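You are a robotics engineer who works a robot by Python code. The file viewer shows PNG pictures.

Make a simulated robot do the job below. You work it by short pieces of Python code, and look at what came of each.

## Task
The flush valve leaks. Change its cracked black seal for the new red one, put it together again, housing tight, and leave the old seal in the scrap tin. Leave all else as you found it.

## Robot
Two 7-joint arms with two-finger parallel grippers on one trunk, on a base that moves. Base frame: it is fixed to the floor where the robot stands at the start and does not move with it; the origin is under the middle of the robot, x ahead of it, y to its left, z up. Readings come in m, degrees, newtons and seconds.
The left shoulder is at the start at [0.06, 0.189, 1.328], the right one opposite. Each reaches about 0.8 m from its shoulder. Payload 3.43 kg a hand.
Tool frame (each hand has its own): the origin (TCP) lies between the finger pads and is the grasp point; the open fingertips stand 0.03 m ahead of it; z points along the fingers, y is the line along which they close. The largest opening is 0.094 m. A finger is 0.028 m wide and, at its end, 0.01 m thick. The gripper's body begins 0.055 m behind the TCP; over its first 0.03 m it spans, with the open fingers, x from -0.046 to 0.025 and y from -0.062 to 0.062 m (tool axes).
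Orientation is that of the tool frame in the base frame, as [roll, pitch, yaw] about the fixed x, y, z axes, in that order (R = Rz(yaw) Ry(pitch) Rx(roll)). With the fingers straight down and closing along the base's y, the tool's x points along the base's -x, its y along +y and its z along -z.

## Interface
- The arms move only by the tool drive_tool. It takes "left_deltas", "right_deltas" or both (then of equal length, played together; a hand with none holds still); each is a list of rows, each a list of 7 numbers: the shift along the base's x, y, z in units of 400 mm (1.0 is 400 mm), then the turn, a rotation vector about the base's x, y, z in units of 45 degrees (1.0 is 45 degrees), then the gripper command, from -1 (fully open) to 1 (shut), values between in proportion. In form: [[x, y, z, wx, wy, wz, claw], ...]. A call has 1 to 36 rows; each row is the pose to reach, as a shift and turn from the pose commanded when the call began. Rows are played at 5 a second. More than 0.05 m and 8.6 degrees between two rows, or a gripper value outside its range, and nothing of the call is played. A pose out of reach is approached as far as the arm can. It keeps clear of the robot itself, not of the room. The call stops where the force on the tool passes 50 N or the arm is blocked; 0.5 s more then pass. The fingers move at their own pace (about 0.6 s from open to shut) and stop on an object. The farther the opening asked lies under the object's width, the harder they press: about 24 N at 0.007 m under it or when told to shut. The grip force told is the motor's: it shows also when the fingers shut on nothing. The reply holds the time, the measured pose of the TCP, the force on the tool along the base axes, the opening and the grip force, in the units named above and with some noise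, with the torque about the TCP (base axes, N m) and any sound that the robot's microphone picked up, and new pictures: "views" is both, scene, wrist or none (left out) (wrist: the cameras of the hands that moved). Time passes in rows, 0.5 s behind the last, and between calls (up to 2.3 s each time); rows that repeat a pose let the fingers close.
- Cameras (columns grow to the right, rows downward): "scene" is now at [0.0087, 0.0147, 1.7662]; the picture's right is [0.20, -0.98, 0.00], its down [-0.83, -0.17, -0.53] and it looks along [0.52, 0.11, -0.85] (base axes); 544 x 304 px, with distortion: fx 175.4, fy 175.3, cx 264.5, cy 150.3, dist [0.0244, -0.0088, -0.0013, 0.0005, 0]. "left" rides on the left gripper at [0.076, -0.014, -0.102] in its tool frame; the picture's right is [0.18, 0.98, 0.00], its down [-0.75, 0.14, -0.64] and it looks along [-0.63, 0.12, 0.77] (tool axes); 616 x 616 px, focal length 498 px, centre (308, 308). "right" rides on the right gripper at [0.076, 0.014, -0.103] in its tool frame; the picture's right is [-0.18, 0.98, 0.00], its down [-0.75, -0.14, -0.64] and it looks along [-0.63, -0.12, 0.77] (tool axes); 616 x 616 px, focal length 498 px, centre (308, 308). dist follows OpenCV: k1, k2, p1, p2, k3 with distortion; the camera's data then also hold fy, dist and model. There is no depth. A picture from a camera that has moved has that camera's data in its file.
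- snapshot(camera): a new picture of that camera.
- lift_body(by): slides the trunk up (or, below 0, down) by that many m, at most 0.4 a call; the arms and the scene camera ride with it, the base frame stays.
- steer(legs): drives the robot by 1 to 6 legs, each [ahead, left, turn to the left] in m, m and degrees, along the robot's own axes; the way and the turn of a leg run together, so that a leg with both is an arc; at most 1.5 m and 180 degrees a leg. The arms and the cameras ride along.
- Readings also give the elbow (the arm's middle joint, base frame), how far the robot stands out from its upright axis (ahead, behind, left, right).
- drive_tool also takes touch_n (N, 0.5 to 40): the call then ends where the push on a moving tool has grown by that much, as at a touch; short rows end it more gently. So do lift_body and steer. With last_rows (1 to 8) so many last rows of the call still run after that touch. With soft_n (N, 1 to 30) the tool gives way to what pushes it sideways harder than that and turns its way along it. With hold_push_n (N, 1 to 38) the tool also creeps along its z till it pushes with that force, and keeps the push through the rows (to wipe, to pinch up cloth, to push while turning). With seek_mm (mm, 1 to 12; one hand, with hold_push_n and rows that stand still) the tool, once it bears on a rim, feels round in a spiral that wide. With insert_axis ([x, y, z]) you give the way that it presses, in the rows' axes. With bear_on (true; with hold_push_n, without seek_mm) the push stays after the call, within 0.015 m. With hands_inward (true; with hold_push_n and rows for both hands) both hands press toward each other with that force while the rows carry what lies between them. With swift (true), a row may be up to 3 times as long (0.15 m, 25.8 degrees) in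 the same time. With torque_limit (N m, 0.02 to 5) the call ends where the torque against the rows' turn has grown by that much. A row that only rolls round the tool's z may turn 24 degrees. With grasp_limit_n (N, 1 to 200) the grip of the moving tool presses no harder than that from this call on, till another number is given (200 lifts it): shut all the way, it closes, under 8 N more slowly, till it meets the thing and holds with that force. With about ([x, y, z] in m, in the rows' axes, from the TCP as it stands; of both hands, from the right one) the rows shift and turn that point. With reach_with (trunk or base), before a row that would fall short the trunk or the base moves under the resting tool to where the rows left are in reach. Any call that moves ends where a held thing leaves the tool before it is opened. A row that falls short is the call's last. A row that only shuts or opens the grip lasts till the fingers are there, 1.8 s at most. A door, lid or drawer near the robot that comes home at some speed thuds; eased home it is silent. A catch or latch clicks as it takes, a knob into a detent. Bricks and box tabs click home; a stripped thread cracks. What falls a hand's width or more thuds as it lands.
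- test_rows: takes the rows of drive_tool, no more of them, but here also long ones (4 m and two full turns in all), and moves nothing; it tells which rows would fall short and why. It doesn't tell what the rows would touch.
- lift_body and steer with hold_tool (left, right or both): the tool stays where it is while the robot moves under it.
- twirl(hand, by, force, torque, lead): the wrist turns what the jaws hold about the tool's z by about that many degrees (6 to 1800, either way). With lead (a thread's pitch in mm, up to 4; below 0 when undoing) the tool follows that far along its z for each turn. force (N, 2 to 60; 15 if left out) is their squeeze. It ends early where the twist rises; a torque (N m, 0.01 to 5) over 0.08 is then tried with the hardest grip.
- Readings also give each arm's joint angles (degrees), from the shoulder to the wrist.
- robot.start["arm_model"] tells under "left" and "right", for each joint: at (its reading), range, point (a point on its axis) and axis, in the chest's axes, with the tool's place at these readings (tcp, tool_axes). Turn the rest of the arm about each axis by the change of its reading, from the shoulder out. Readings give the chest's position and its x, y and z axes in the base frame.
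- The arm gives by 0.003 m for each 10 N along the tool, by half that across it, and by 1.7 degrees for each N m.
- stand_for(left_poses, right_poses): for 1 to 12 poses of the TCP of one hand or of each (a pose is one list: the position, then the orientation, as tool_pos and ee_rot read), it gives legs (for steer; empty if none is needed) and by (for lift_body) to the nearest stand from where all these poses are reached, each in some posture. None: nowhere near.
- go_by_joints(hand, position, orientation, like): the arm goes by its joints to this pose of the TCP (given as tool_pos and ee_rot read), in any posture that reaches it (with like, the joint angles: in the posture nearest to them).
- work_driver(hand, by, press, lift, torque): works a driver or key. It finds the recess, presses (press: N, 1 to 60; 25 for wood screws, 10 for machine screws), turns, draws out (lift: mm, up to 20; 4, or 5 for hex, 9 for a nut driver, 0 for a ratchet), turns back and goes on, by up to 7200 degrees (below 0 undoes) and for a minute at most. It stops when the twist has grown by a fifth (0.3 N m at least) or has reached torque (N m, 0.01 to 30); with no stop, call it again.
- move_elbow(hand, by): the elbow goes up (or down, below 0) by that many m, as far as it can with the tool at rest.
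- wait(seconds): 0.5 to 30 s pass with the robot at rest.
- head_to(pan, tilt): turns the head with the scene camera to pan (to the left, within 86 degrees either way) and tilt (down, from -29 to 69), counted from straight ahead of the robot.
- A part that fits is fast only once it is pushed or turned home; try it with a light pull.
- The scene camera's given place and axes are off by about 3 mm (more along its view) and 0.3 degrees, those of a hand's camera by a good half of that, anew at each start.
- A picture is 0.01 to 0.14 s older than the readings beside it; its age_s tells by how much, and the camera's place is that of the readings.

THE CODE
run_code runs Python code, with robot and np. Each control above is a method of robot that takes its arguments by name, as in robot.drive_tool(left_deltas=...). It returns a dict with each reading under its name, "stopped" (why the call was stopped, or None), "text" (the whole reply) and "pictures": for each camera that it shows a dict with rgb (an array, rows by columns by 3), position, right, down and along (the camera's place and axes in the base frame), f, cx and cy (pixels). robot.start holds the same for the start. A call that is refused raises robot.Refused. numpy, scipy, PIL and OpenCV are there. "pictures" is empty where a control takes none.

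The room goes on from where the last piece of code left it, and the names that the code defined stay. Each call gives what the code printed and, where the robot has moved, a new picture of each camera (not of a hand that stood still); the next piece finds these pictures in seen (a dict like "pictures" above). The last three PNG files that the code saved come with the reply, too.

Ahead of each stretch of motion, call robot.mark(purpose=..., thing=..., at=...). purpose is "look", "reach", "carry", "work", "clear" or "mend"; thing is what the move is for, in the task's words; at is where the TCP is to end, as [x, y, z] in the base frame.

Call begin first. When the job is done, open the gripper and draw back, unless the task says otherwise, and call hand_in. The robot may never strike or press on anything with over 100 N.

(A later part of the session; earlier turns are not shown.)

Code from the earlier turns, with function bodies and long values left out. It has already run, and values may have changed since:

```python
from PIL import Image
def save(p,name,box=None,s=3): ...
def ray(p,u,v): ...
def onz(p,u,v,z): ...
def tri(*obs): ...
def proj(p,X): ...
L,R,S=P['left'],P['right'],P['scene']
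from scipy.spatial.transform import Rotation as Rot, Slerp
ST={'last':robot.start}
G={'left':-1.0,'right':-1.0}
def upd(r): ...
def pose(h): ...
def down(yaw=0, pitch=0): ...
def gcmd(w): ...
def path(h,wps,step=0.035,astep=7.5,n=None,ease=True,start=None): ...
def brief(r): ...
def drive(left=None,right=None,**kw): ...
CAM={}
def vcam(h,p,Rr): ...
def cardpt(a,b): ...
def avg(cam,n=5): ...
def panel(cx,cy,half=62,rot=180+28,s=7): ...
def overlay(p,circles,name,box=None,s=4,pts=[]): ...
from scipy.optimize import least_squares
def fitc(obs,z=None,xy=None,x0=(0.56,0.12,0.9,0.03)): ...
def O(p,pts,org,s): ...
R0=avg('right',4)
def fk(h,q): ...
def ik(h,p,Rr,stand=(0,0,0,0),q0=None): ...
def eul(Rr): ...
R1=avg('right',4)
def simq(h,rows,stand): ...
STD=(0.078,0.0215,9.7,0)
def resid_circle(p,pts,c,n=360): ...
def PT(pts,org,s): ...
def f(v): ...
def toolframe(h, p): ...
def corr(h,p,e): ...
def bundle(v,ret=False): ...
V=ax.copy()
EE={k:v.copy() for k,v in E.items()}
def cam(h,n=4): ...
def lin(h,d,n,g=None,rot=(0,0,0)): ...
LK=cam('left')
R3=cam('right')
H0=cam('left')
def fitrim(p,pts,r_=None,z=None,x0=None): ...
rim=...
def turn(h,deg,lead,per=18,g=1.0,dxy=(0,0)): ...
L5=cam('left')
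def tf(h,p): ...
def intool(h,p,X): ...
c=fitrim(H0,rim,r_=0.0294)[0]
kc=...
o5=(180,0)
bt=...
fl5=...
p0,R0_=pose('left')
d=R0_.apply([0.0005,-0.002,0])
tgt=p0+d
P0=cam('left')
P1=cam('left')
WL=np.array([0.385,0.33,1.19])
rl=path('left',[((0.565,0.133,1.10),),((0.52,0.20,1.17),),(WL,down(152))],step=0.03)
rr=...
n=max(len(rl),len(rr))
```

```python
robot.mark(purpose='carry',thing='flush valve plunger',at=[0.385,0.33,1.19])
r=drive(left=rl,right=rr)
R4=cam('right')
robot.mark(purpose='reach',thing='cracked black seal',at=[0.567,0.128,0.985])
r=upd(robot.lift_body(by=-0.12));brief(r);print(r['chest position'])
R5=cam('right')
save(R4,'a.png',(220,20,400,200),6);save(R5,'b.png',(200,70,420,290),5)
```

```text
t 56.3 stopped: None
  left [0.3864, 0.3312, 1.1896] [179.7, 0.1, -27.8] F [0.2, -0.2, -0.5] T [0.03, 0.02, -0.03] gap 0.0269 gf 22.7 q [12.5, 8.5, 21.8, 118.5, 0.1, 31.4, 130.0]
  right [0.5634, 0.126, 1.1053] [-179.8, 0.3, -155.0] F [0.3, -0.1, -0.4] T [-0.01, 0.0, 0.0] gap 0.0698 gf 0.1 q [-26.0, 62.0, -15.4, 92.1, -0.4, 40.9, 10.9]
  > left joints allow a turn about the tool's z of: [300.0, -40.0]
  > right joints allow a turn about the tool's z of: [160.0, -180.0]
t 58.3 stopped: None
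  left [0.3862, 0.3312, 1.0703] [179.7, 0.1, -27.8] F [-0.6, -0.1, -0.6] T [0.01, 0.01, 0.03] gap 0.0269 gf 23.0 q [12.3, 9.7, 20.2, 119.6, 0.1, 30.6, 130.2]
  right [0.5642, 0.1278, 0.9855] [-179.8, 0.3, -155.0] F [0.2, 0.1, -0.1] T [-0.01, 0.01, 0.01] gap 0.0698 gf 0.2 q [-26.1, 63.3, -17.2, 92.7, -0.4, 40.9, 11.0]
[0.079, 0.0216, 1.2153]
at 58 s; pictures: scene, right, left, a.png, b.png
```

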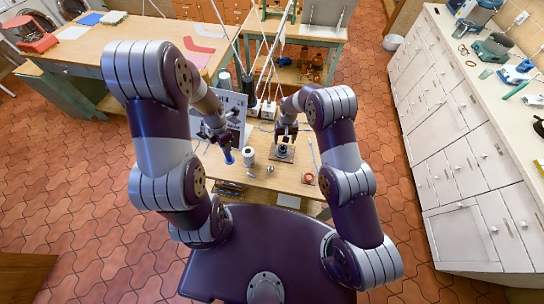

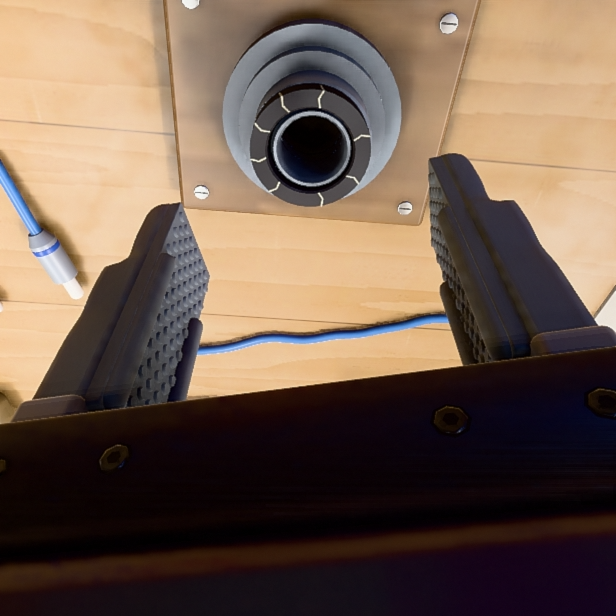

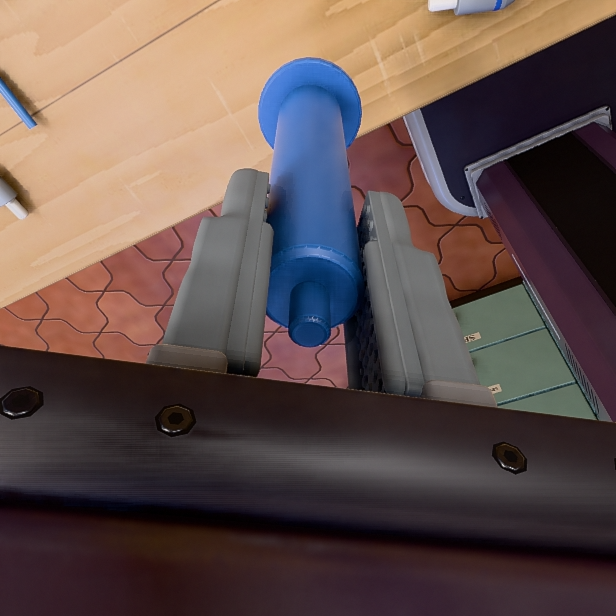

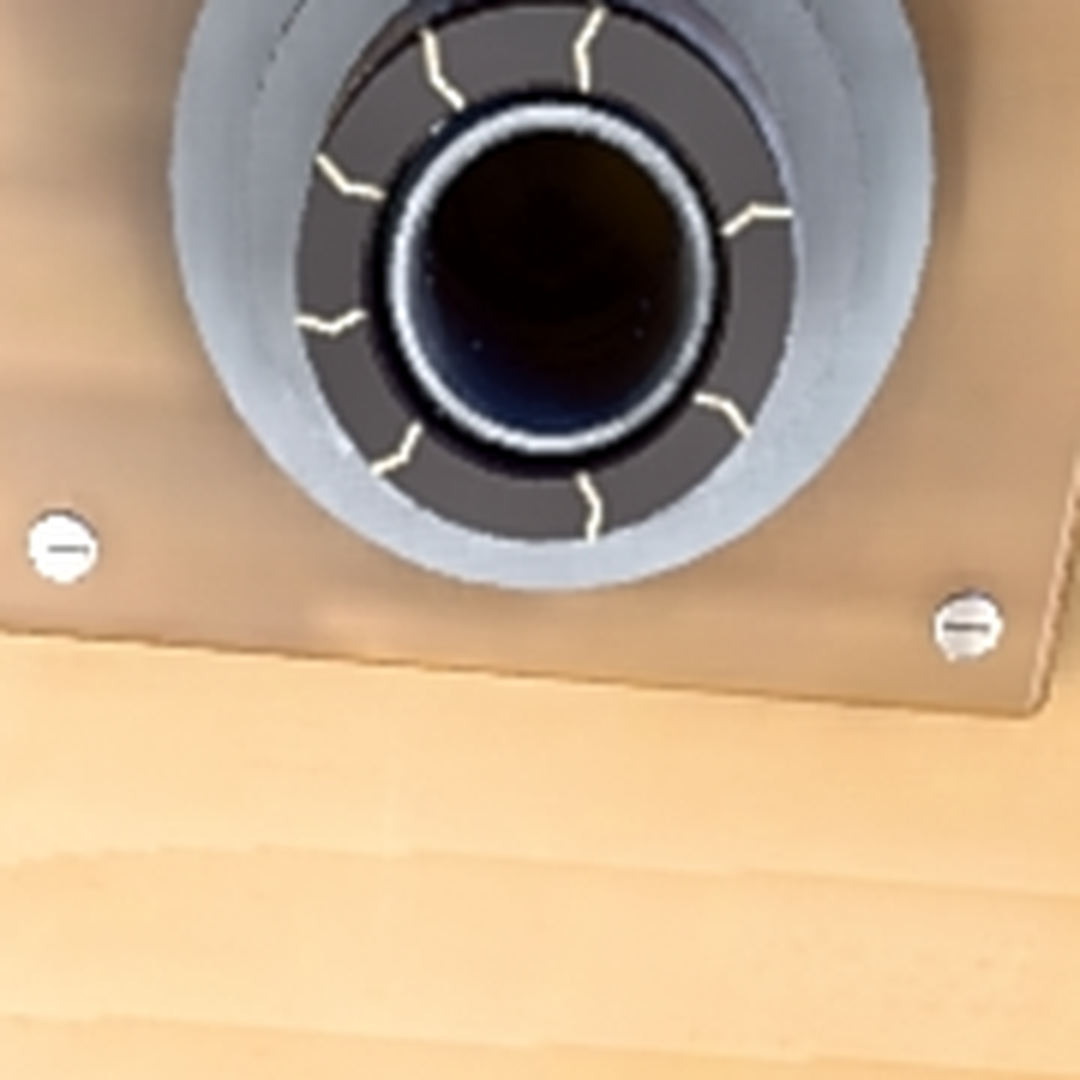

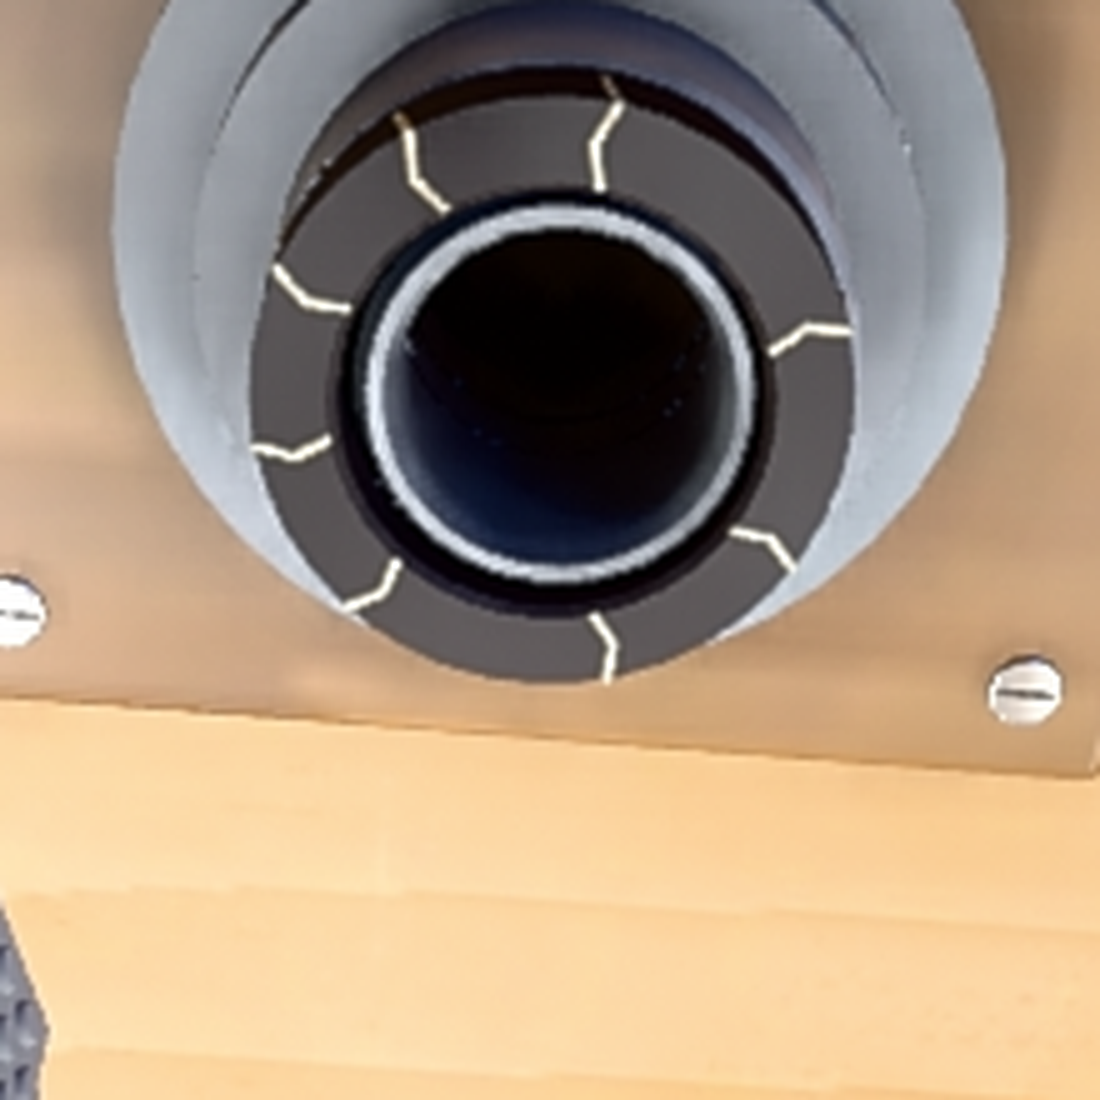

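```python
a4=lambda pts:PT(pts,(220,20),6);b5=lambda pts:PT(pts,(200,70),5)
top4=a4([(297,290),(318,155),(425,28),(530,5),(603,10),(720,85),(793,212),(795,300),(750,435),(680,505),(594,540),(470,530),(372,473)])
top5=b5([(249,400),(274,266),(340,175),(408,126),(520,95),(622,103),(740,160),(815,245),(852,330),(853,420),(797,572),(700,648),(608,681),(500,682),(410,655),(344,610),(252,449)])
def fitm(obsl,x0):
    s=least_squares(lambda v:np.concatenate([resid_circle(p,pts,v) for p,pts in obsl]),x0,x_scale=0.001);return s.x,round(float(np.sqrt(np.mean(s.fun**2))),2)
T=fitm([(R4,top4),(R5,top5)],[*V,0.89,0.024]);print('top',T)
for r_ in(0.0235,0.024,0.0245): print(r_,fitrim(R4,top4,r_=r_,x0=(*V,0.89,0.024)),fitrim(R5,top5,r_=r_,x0=(*V,0.89,0.024)))
c5=fitrim(R5,top5,r_=0.024,x0=(*V,0.89,0.024))[0]
def fitz(p,pts,xy,r_=None,z0=0.885,r0=0.02):
    f=lambda v:resid_circle(p,pts,(*xy,v[0],r_ if r_ else v[1]))
    s=least_squares(f,[z0] if r_ else [z0,r0],x_scale=0.001);return s.x,round(float(np.sqrt(np.mean(s.fun**2))),2)
print('bottom edge',fitz(R5,b5([(540,66),(605,73),(450,82),(700,112)]),c5[:2],0.024))
print('inner',fitz(R5,b5([(331,440),(350,309),(448,210),(600,192),(720,255),(769,352),(731,530),(593,615),(399,562)]),c5[:2]))
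print('collar',fitz(R5,b5([(367,390),(410,280),(480,222),(565,203),(680,245),(745,325),(756,410),(700,520),(560,585),(450,555)]),c5[:2]))
print('flange',fitz(R5,b5([(113,220),(130,70),(1005,200),(990,70),(960,410),(870,540),(180,450),(270,565)]),c5[:2],z0=0.86,r0=0.04))
print('in tool',intool('right',R5,c5),tf('right',R5)[0],tf('right',R4)[0])
r3=lambda pts:PT(pts,(320,20),6)
red3=r3([(222,530),(255,400),(350,298),(500,252),(630,282),(715,375),(738,490),(700,620),(590,740),(450,782),(320,748),(245,655)])
print('red',fitrim(R3,red3,r_=0.024,x0=(0.474,-0.038,0.864,0.024)))
REDc=fitm([(R3,red3),(corr('right',R1,EE['right']),PT([(161,175),(180,118),(235,91),(290,115),(309,172),(290,230),(235,255),(182,232)],(200,0),3)),(corr('left',L,EE['left']),PT([(40,157),(110,185),(160,250),(168,310),(110,358),(50,345)],(0,30),4))],[0.474,-0.038,0.864,0.024]);print(REDc)
Pr=np.array(R5['rgb']);save(R5,'b.png',(160,140,480,300),4)
pr,Rr=tf('right',R5)
for sy in(-1,1):
    for sx in(1,-1): print(sx,sy,(proj(R5,pr+Rr.apply([0.014*sx,0.035*sy,0.03]))-[160,140])*4)
```

```text
top (array([0.5674, 0.1286, 0.897 , 0.024 ]), 0.58)
0.0235 (array([0.5655, 0.1277, 0.9048, 0.0235]), 0.48) (array([0.5658, 0.1283, 0.9009, 0.0235]), 0.37)
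0.024 (array([0.5671, 0.1281, 0.8984, 0.024 ]), 0.48) (array([0.5674, 0.1287, 0.897 , 0.024 ]), 0.37)
0.0245 (array([0.5688, 0.1285, 0.892 , 0.0245]), 0.48) (array([0.569 , 0.1292, 0.893 , 0.0245]), 0.37)
bottom edge (array([0.8905]), 0.6)
inner (array([0.8971, 0.0176]), 0.26)
collar (array([0.8952, 0.0155]), 1.49)
flange (array([0.8642, 0.0396]), 1.41)
in tool [-0.0038 -0.001   0.0883] [0.5629 0.128  0.9853] [0.5627 0.1273 1.1035]
red (array([ 0.4734, -0.0394,  0.8668,  0.024 ]), 0.43)
(array([ 0.4738, -0.0389,  0.8645,  0.0241]), 0.73)
1 -1 [ 93.0666 226.0532]
-1 -1 [212.0915 534.4525]
1 1 [1071.3355   51.7453]
-1 1 [1084.5709  397.4605]
at 58 s; pictures: b.png
```

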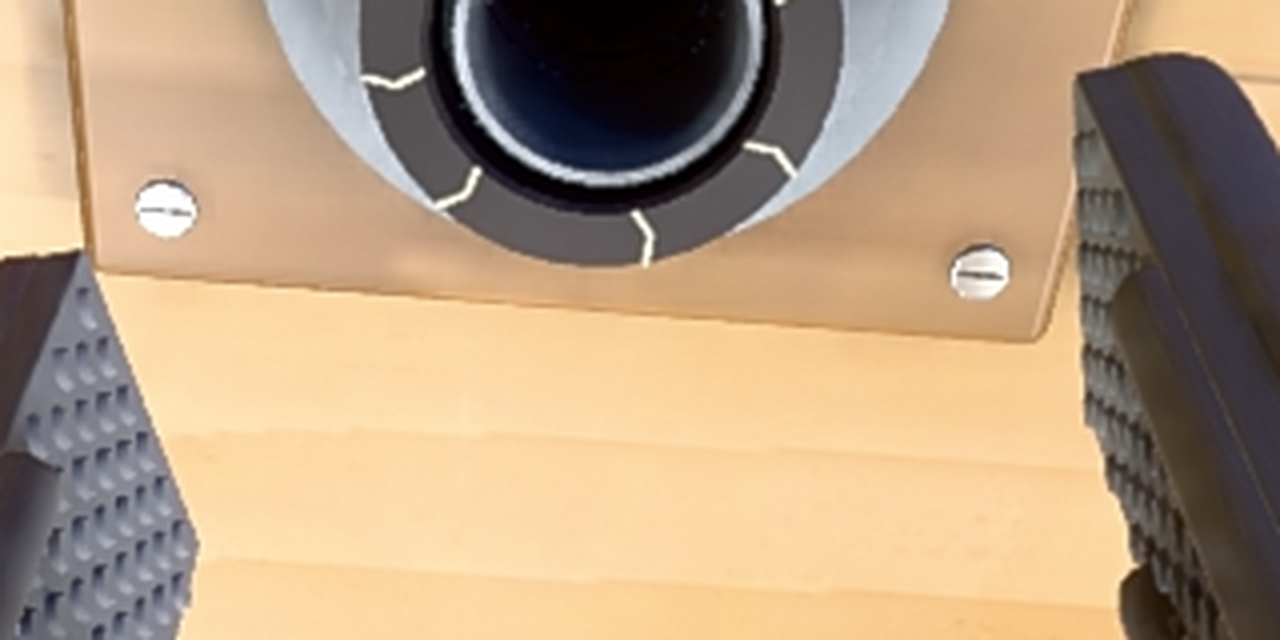

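```python
p0,R0_=pose('right')
tp,Rm=tf('right',R5)
d=np.array([c5[0],c5[1],0.9215])-(tp+p0)/2
d+=R0_.apply([-0.0005,0.0003,0])
print(d)
tgt=p0+d
rr=path('right',[(tgt+[0,0,0.02],down(25),gcmd(0.064)),(tgt,down(25),gcmd(0.060))],n=5)
rr+=[rr[-1][:6]+[gcmd(0.052)],rr[-1][:6]+[gcmd(0.040)],rr[-1][:6]+[gcmd(0.040)]]
robot.mark(purpose='reach',thing='cracked black seal',at=[float(x) for x in tgt])
r=drive(right=rr)
SG=pose('right');R6=cam('right');print(tf('right',R6)[0])
save(R6,'b.png',(150,60,480,340),4)
```

```text
[ 0.0042  0.0013 -0.0639]
t 61.0 stopped: None
  left [0.3853, 0.3313, 1.0692] [179.7, 0.1, -27.8] F [-0.4, -0.3, 0.1] T [0.02, 0.01, -0.02] gap 0.0269 gf 22.5 q [12.5, 9.8, 20.3, 119.6, 0.1, 30.6, 130.1]
  right [0.5692, 0.1291, 0.9188] [179.9, -0.2, -155.0] F [-0.6, 0.8, -0.7] T [0.03, 0.0, -0.01] gap 0.0471 gf 23.4 q [-25.6, 71.3, -14.5, 86.8, 0.4, 36.4, 9.9]
  > right joints allow a turn about the tool's z of: [160.0, -180.0]
[0.5686 0.1288 0.9202]
at 61 s; pictures: scene, right, b.png
```

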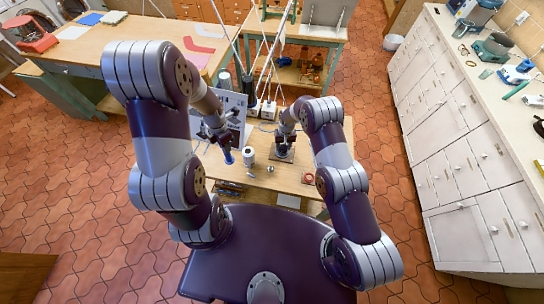

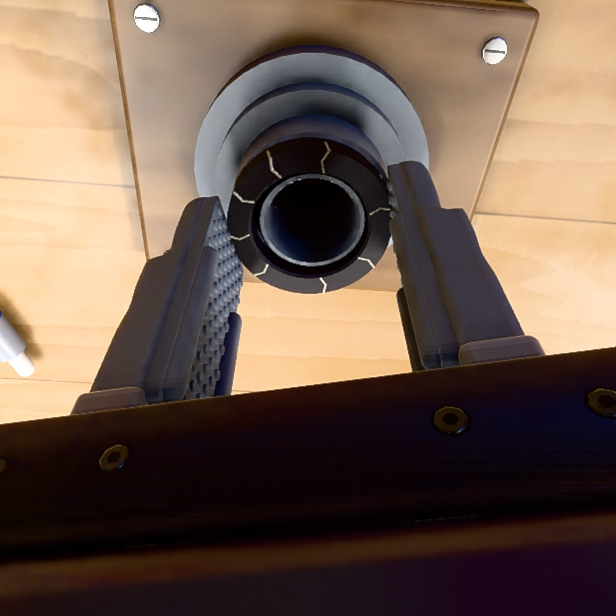

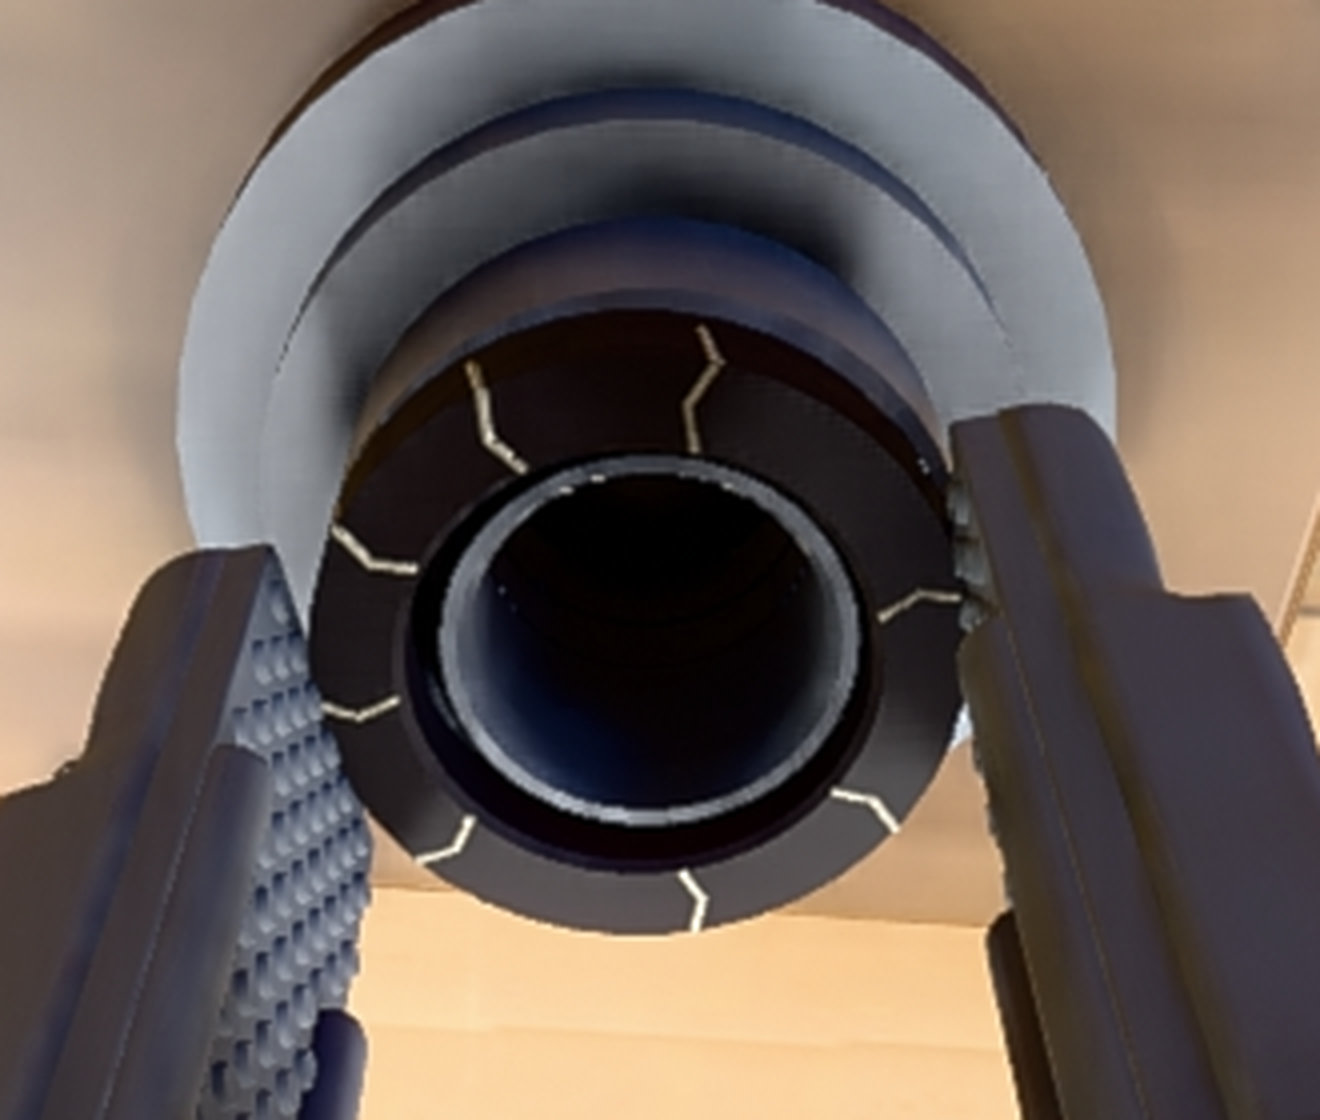

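```python
robot.mark(purpose='carry',thing='cracked black seal',at=[0.85,-0.088,0.885])
r=drive(right=lin('right',(0,0,0.024),4),touch_n=8)
R7=cam('right');print(tf('right',R7)[0])
R1c=corr('right',R1,EE['right']);R0c=corr('right',R0,EE['right'])
for z in(0.86,0.865,0.87): print(z,[onz(R1c,200+u/3,v/3,z)[:2] for u,v in[(52,1028),(268,982),(315,1106),(115,1143)]])
print('bottom',[onz(R1c,200+u/3,v/3,0.841)[:2] for u,v in[(68,992),(262,957)]])
save(R7,'b.png',(150,30,480,340),4)
```

```text
t 62.4 stopped: None
  left [0.3852, 0.3311, 1.0693] [179.7, 0.1, -27.8] F [0.6, 0.6, -0.3] T [-0.02, 0.0, 0.05] gap 0.0269 gf 22.8 q [12.5, 9.8, 20.3, 119.6, 0.1, 30.6, 130.1]
  right [0.5681, 0.1278, 0.944] [180.0, -0.3, -155.0] F [0.1, 1.2, -0.3] T [0.04, 0.0, -0.05] gap 0.0471 gf 24.0 q [-25.7, 68.2, -14.8, 88.3, 0.3, 38.5, 10.0]
  > right joints allow a turn about the tool's z of: [160.0, -180.0]
[0.5663 0.1281 0.9448]
0.86 [array([ 0.8546, -0.1506]), array([ 0.8261, -0.0437]), array([ 0.9119, -0.0235]), array([ 0.9385, -0.129 ])]
0.865 [array([ 0.8498, -0.1492]), array([ 0.8215, -0.0434]), array([ 0.9066, -0.0233]), array([ 0.9329, -0.1278])]
0.87 [array([ 0.845 , -0.1478]), array([ 0.817, -0.043]), array([ 0.9013, -0.0231]), array([ 0.9273, -0.1266])]
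bottom [array([ 0.8483, -0.1445]), array([ 0.8269, -0.0473])]
at 62 s; pictures: scene, right, b.png
```

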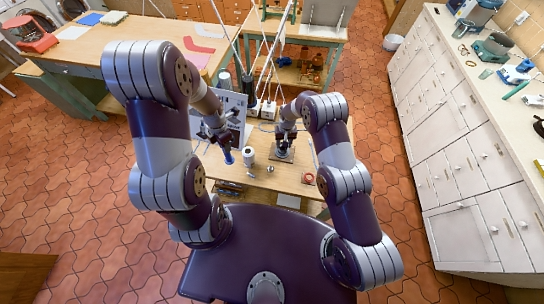

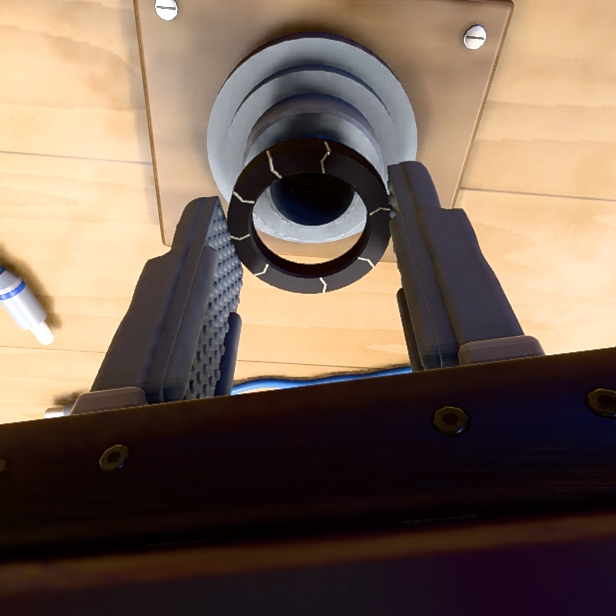

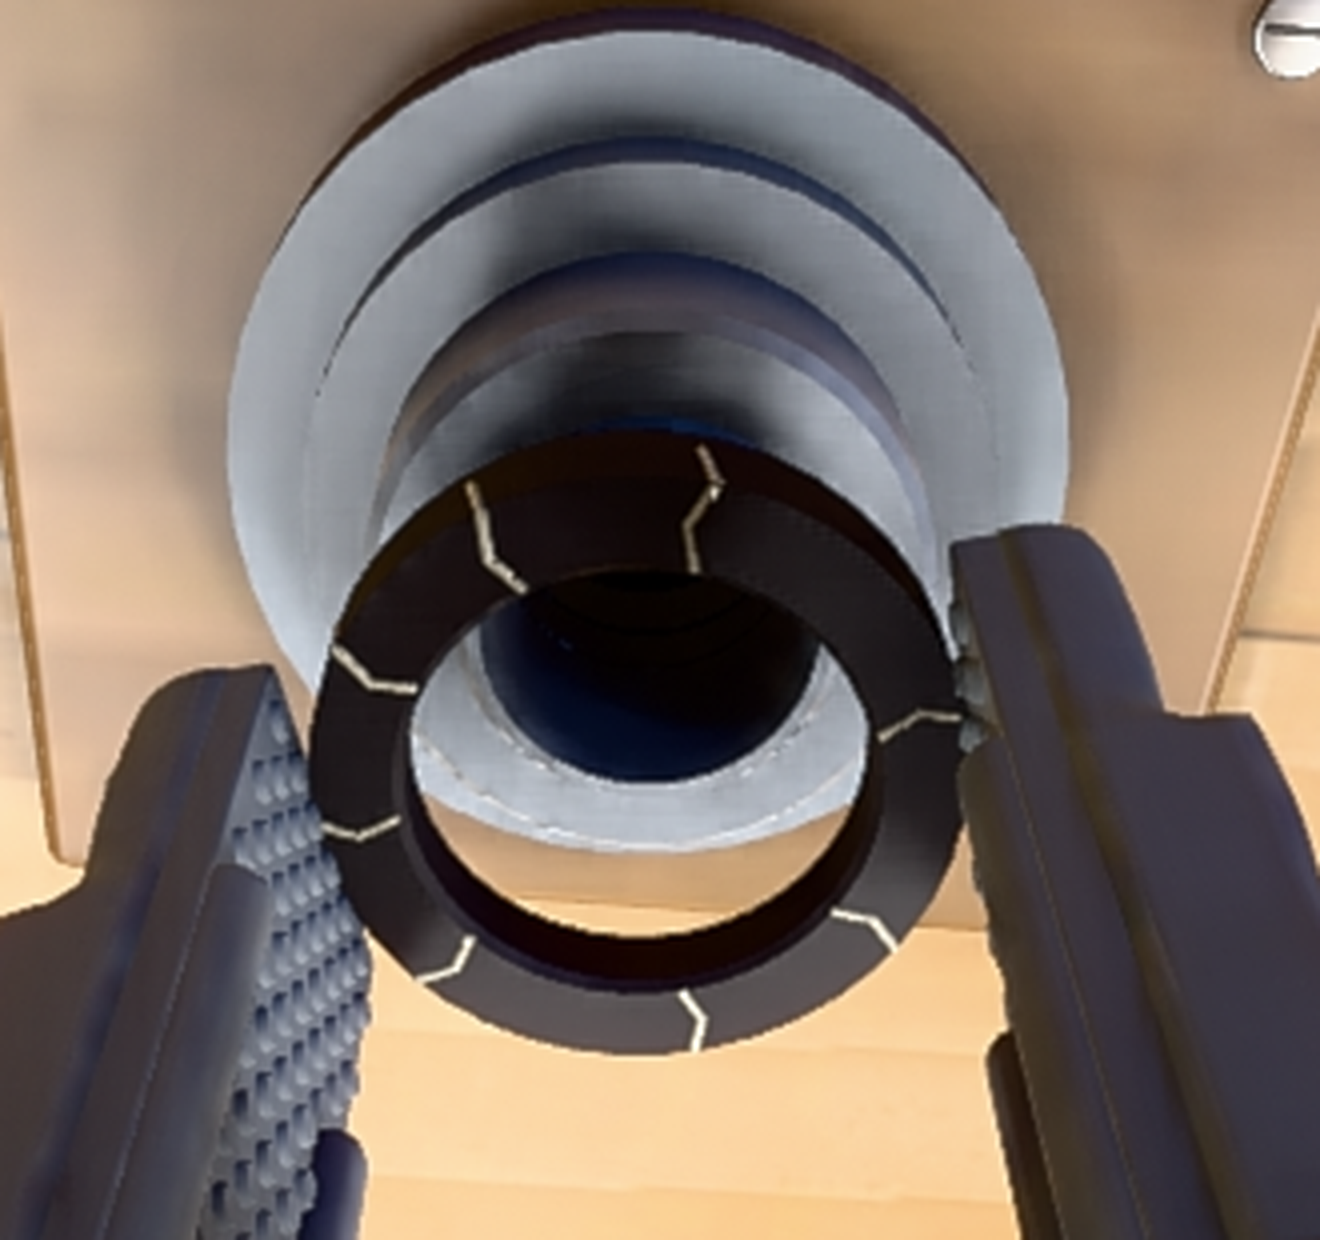

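```python
Rt=down(10,38)
tinT=np.array([0.873,-0.087,0.864])-Rt.apply([0,0,0.026]);print(tinT)
rr=path('right',[((0.60,0.10,0.965),down(23,4)),((0.76,-0.03,0.965),down(14,26)),(tinT+[-0.012,0,0.045],Rt)],step=0.033)
full=path('right',[((0.60,0.10,0.965),down(23,4)),((0.76,-0.03,0.965),down(14,26)),(tinT+[-0.012,0,0.045],Rt),(tinT,Rt)],step=0.033)
t=robot.test_rows(right_deltas=full)['text'];print(t)
if t.startswith('every'):
    r=drive(right=rr);R8=cam('right')
    save(R8,'b.png',(100,0,520,380),3)
```

```text
[ 0.8572 -0.0898  0.8845]
every row is in reach
t 66.2 stopped: None
  left [0.386, 0.3296, 1.0689] [179.7, 0.2, -27.8] F [-0.2, 0.2, 0.0] T [0.0, 0.01, -0.04] gap 0.0269 gf 22.8 q [12.5, 9.7, 20.3, 119.7, 0.1, 30.5, 130.0]
  right [0.8445, -0.09, 0.9302] [180.0, 38.2, -170.0] F [0.0, -0.3, 0.9] T [-0.01, 0.0, -0.04] gap 0.0471 gf 23.5 q [5.1, 87.4, -15.1, 56.8, 15.5, 13.1, -19.6]
  > right joints allow a turn about the tool's z of: [190.0, -150.0]
at 66 s; pictures: scene, right, b.png
```

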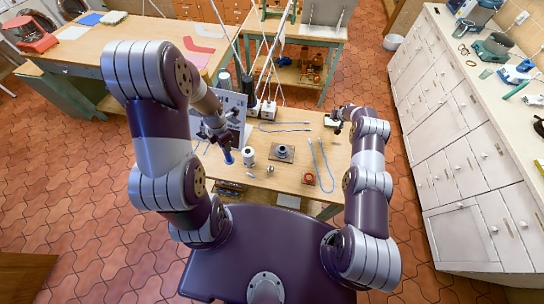

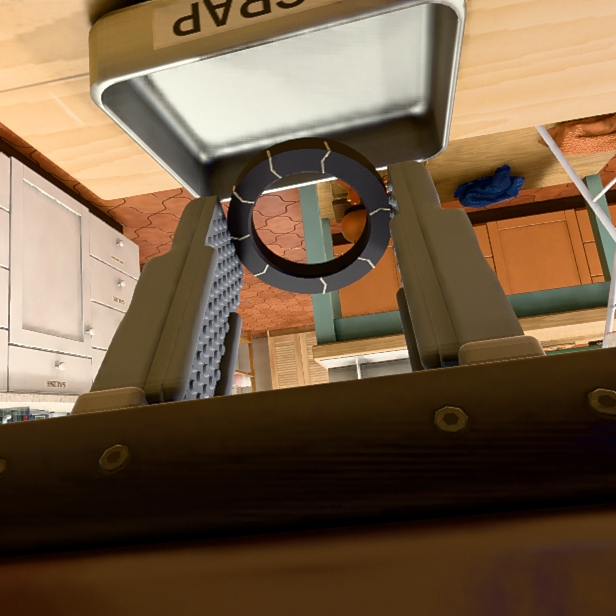

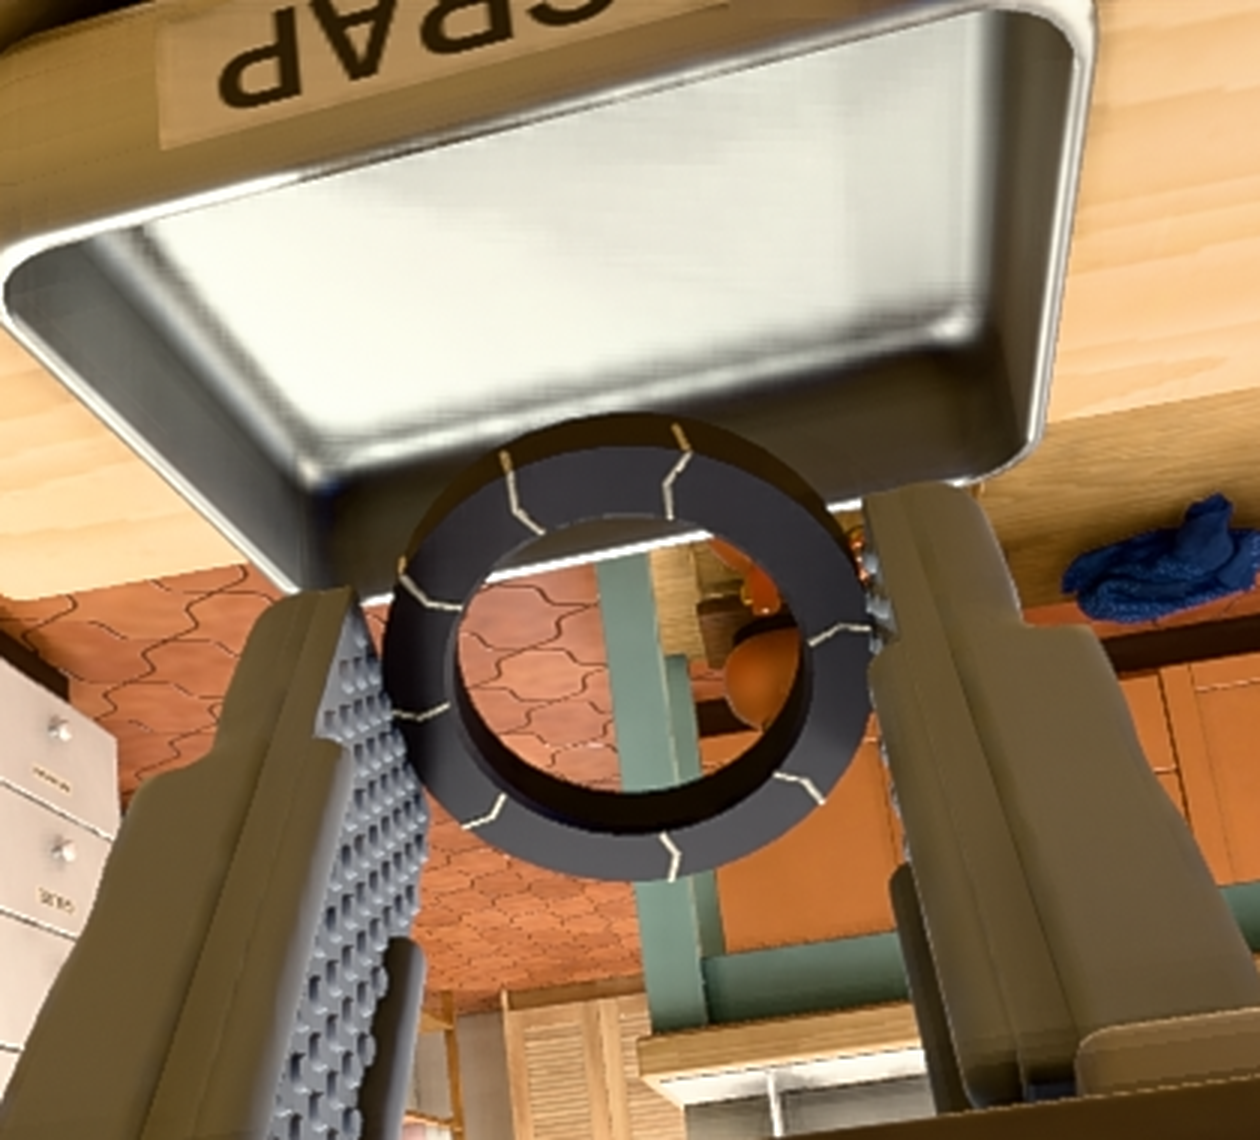

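```python
cs8=[(78,92),(466,-8),(447,155),(200,203)]
cs1=[(200+u/3,v/3) for u,v in[(52,1028),(268,982),(315,1106),(115,1143)]]
cc=[tri((R8,*a),(R1c,*b)) for a,b in zip(cs8,cs1)];print(cc)
ctr=np.mean([c_[0] for c_ in cc],0);print(ctr)
tinT=np.array([ctr[0]-0.005,ctr[1],0.8635])-Rt.apply([0,0,0.026]);print(tinT)
if np.linalg.norm(ctr[:2]-[0.878,-0.086])<0.012:
    r=drive(right=path('right',[(tinT+[-0.002,0,0.02],Rt),(tinT,Rt)],n=5),touch_n=2.5)
```

```text
[(array([ 0.8457, -0.1478,  0.8695]), [0.0002, 0.0002]), (array([ 0.8257, -0.0439,  0.8632]), [0.0019, 0.0019]), (array([ 0.9081, -0.0238,  0.8646]), [0.0009, 0.0009]), (array([ 0.9343, -0.1292,  0.8638]), [0.0011, 0.0011])]
[ 0.8784 -0.0862  0.8653]
[ 0.8577 -0.089   0.884 ]
t 69.0 stopped: stopped in row 5 (right hand): the force on the tool changed by as much as was asked; the commanded pose now lies on the row's line, as far along as the tool got
  left [0.3861, 0.3295, 1.0689] [179.7, 0.2, -27.8] F [1.1, 0.3, 0.3] T [0.02, 0.0, 0.0] gap 0.0269 gf 22.7 q [12.5, 9.7, 20.3, 119.6, 0.1, 30.5, 130.0]
  right [0.8569, -0.0886, 0.8849] [180.0, 38.2, -169.9] F [0.4, 0.7, 0.0] T [0.0, 0.03, 0.04] gap 0.0471 gf 23.4 q [5.1, 101.9, -15.3, 34.2, 9.6, 21.3, -13.4]
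  > right joints allow a turn about the tool's z of: [180.0, -160.0]
  > stopped in row 5 (right hand): the force on the tool changed by as much as was asked; the commanded pose now lies on the row's line, as far along as the tool got
at 69 s; pictures: scene, right
```

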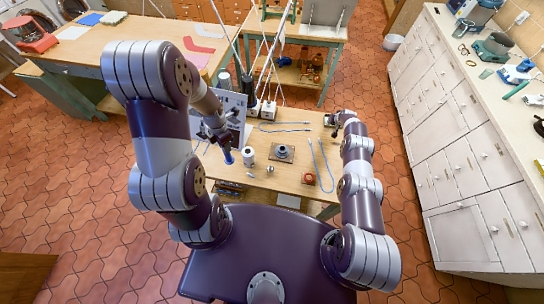

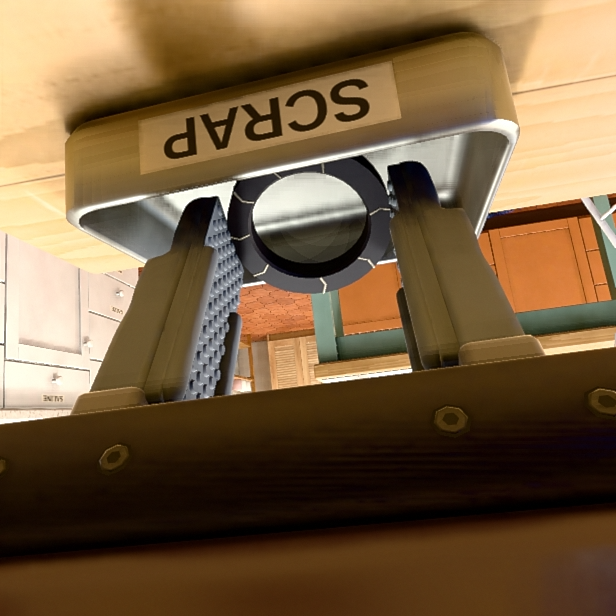

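```python
p0,R0_=pose('right')
RED=np.array([0.4736,-0.039])
rr=[[0]*6+[gcmd(0.054)],[0]*6+[gcmd(0.062)],[0]*6+[gcmd(0.062)]];G['right']=gcmd(0.062)
rr+=path('right',[(p0+[-0.012,0,0.04],Rt),((0.79,-0.085,0.965),down(12,30))],n=5)
robot.mark(purpose='clear',thing='cracked black seal',at=[0.79,-0.085,0.965])
r=drive(right=rr,views='wrist');save(r['pictures']['right'],'a.png',(60,0,560,380),2)
rr=path('right',[((0.60,-0.06,0.975),down(20,6),gcmd(0.068)),((*RED,0.95),down(25,0),gcmd(0.068))],step=0.036)
print(robot.test_rows(right_deltas=rr)['text'])
robot.mark(purpose='reach',thing='new red seal',at=[0.4736,-0.039,0.89])
r=drive(right=rr);R9=cam('right')
save(R9,'b.png',(200,40,420,260),5)
```

```text
t 71.5 stopped: None
  left [0.386, 0.3297, 1.0688] [179.7, 0.1, -27.8] F [0.2, 0.3, 0.4] T [0.01, 0.0, 0.01] gap 0.0269 gf 22.9 q [12.5, 9.7, 20.3, 119.6, 0.1, 30.5, 130.0]
  right [0.79, -0.0842, 0.9655] [-179.9, 29.9, -168.4] F [0.1, -0.1, -0.1] T [-0.01, 0.01, 0.0] gap 0.0621 gf 0.1 q [3.9, 72.2, -11.6, 74.3, 11.2, 15.5, -16.0]
  > right joints allow a turn about the tool's z of: [190.0, -160.0]
every row is in reach
t 74.3 stopped: None
  left [0.3861, 0.33, 1.0687] [179.7, 0.1, -27.8] F [-0.6, 0.7, -0.1] T [0.03, 0.01, 0.0] gap 0.0269 gf 22.6 q [12.5, 9.8, 20.3, 119.5, 0.1, 30.6, 130.1]
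  right [0.4754, -0.0407, 0.9504] [179.5, -0.2, -155.0] F [0.0, 0.3, 0.7] T [-0.02, 0.05, 0.0] gap 0.067 gf 0.0 q [-10.8, 42.0, 5.0, 122.9, 2.2, 10.3, -6.8]
  > right joints allow a turn about the tool's z of: [180.0, -170.0]
at 74 s; pictures: scene, right, a.png, b.png
```

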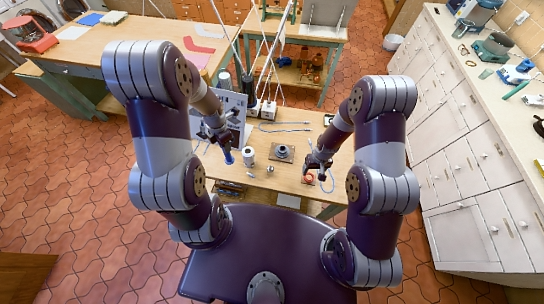

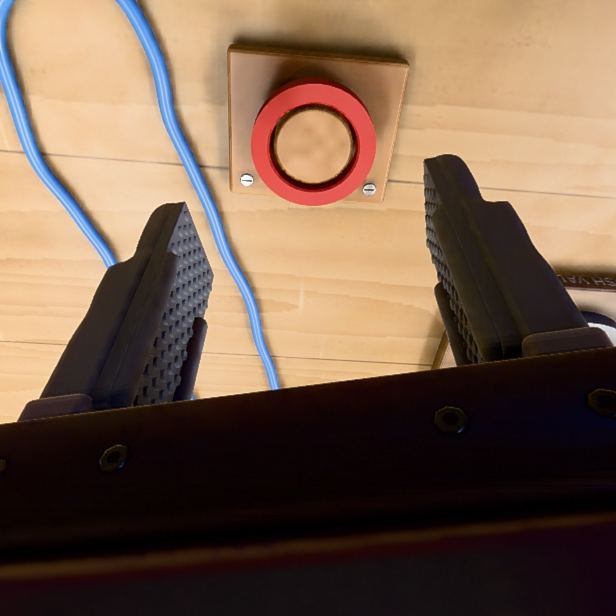

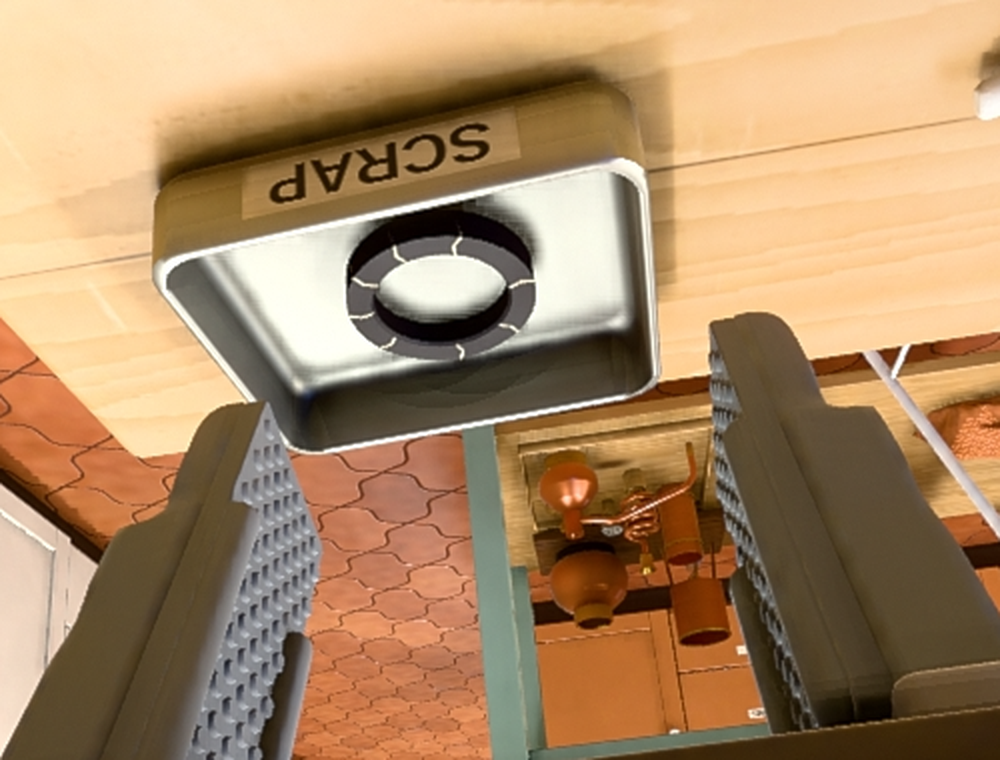

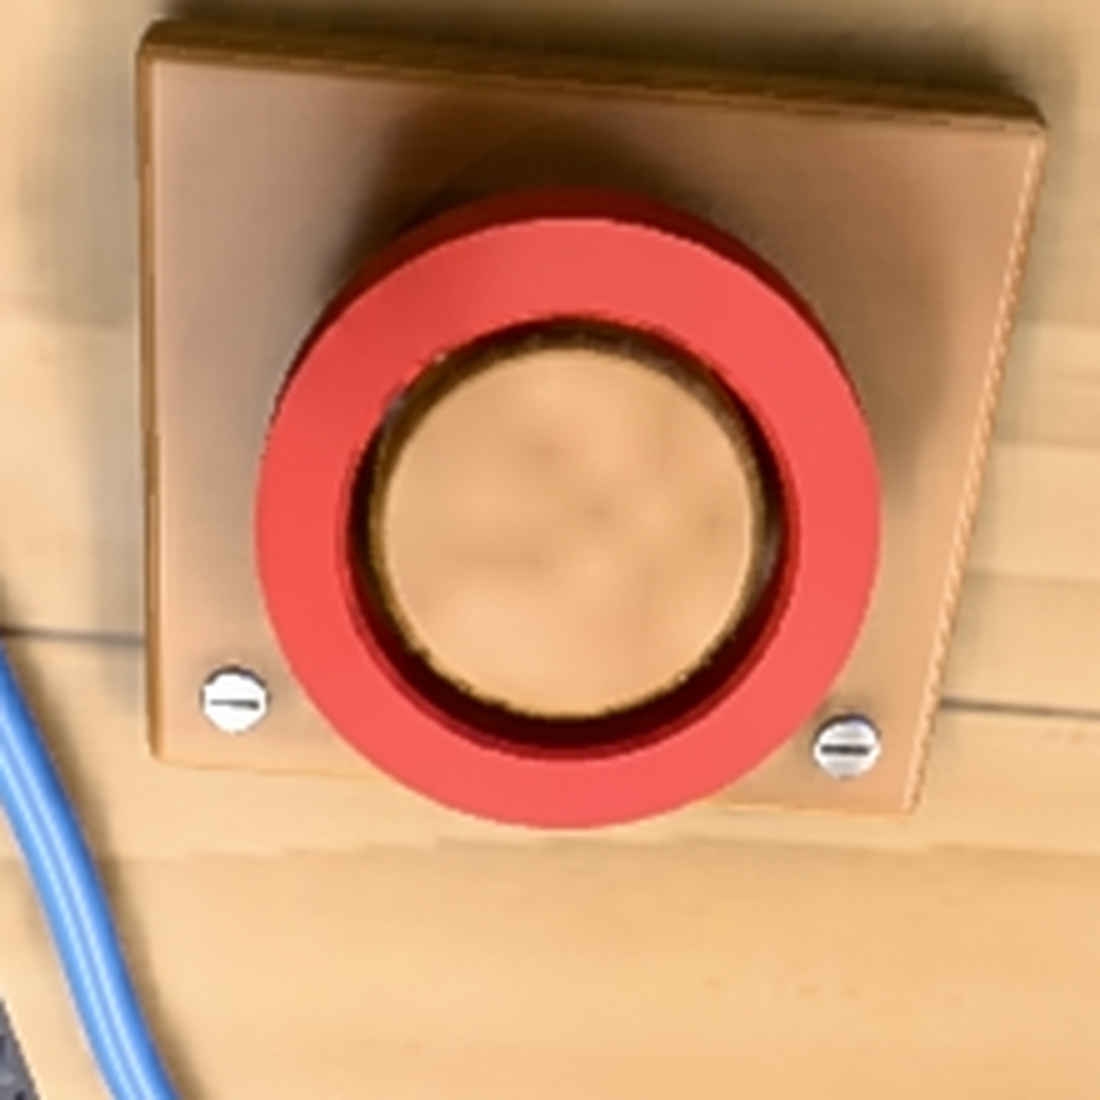

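```python
red9=PT([(255,520),(280,405),(350,305),(450,238),(570,218),(700,243),(800,315),(865,420),(880,520),(855,640),(790,740),(690,805),(565,829),(440,800),(335,730),(275,630)],(200,40),5)
c9=fitrim(R9,red9,r_=0.024,x0=(*RED,0.866,0.024));print(c9);rel9=intool('right',R9,c9[0]);print(rel9)
blk6=PT([(312,650),(334,528),(400,440),(480,385),(630,352),(718,362),(830,415),(920,505),(960,598),(958,700),(897,830),(800,898),(697,931),(560,925),(418,862),(350,785),(322,708)],(150,60),4)
c6=fitrim(R6,blk6,r_=0.024,x0=(*V,0.897,0.024));print(c6);rel6=intool('right',R6,c6[0]);print(rel6)
tp,Rm=tf('right',R9);p0,R0_=pose('right')
d=Rm.apply(rel9)-down(25).apply([0.0,rel6[1],rel6[2]]);print(d,tp,p0)
tgt=p0+d
rr=path('right',[(tgt+[0,0,0.02],down(25),gcmd(0.063)),(tgt,down(25),gcmd(0.060))],n=5)
rr+=[rr[-1][:6]+[gcmd(0.052)],rr[-1][:6]+[gcmd(0.040)],rr[-1][:6]+[gcmd(0.040)]]
assert abs(d[2]+0.06)<0.008 and np.linalg.norm(d[:2])<0.008
r=drive(right=rr)
R10=cam('right');print(tf('right',R10)[0])
save(R10,'b.png',(150,60,480,340),4)
```

```text
(array([ 0.474 , -0.0392,  0.8663,  0.024 ]), 0.26)
[-0.0013  0.0009  0.0847]
(array([0.5695, 0.1286, 0.8947, 0.024 ]), 0.91)
[-0.0007 -0.0007  0.0255]
[-0.      0.0022 -0.0591] [ 0.4738 -0.0408  0.9509] [ 0.4754 -0.0407  0.9504]
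t 77.4 stopped: None
  left [0.3859, 0.33, 1.0688] [179.7, 0.1, -27.8] F [0.5, -1.0, -0.5] T [-0.02, 0.01, 0.02] gap 0.0269 gf 22.8 q [12.5, 9.8, 20.3, 119.5, 0.1, 30.6, 130.1]
  right [0.4742, -0.038, 0.8906] [180.0, -0.1, -154.8] F [0.4, 0.8, -0.6] T [0.03, 0.0, 0.03] gap 0.0476 gf 23.0 q [-11.6, 51.1, 8.4, 117.2, -2.3, 3.3, -1.8]
  > right joints allow a turn about the tool's z of: [180.0, -180.0]
[ 0.4753 -0.0371  0.8921]
at 77 s; pictures: scene, right, b.png
```

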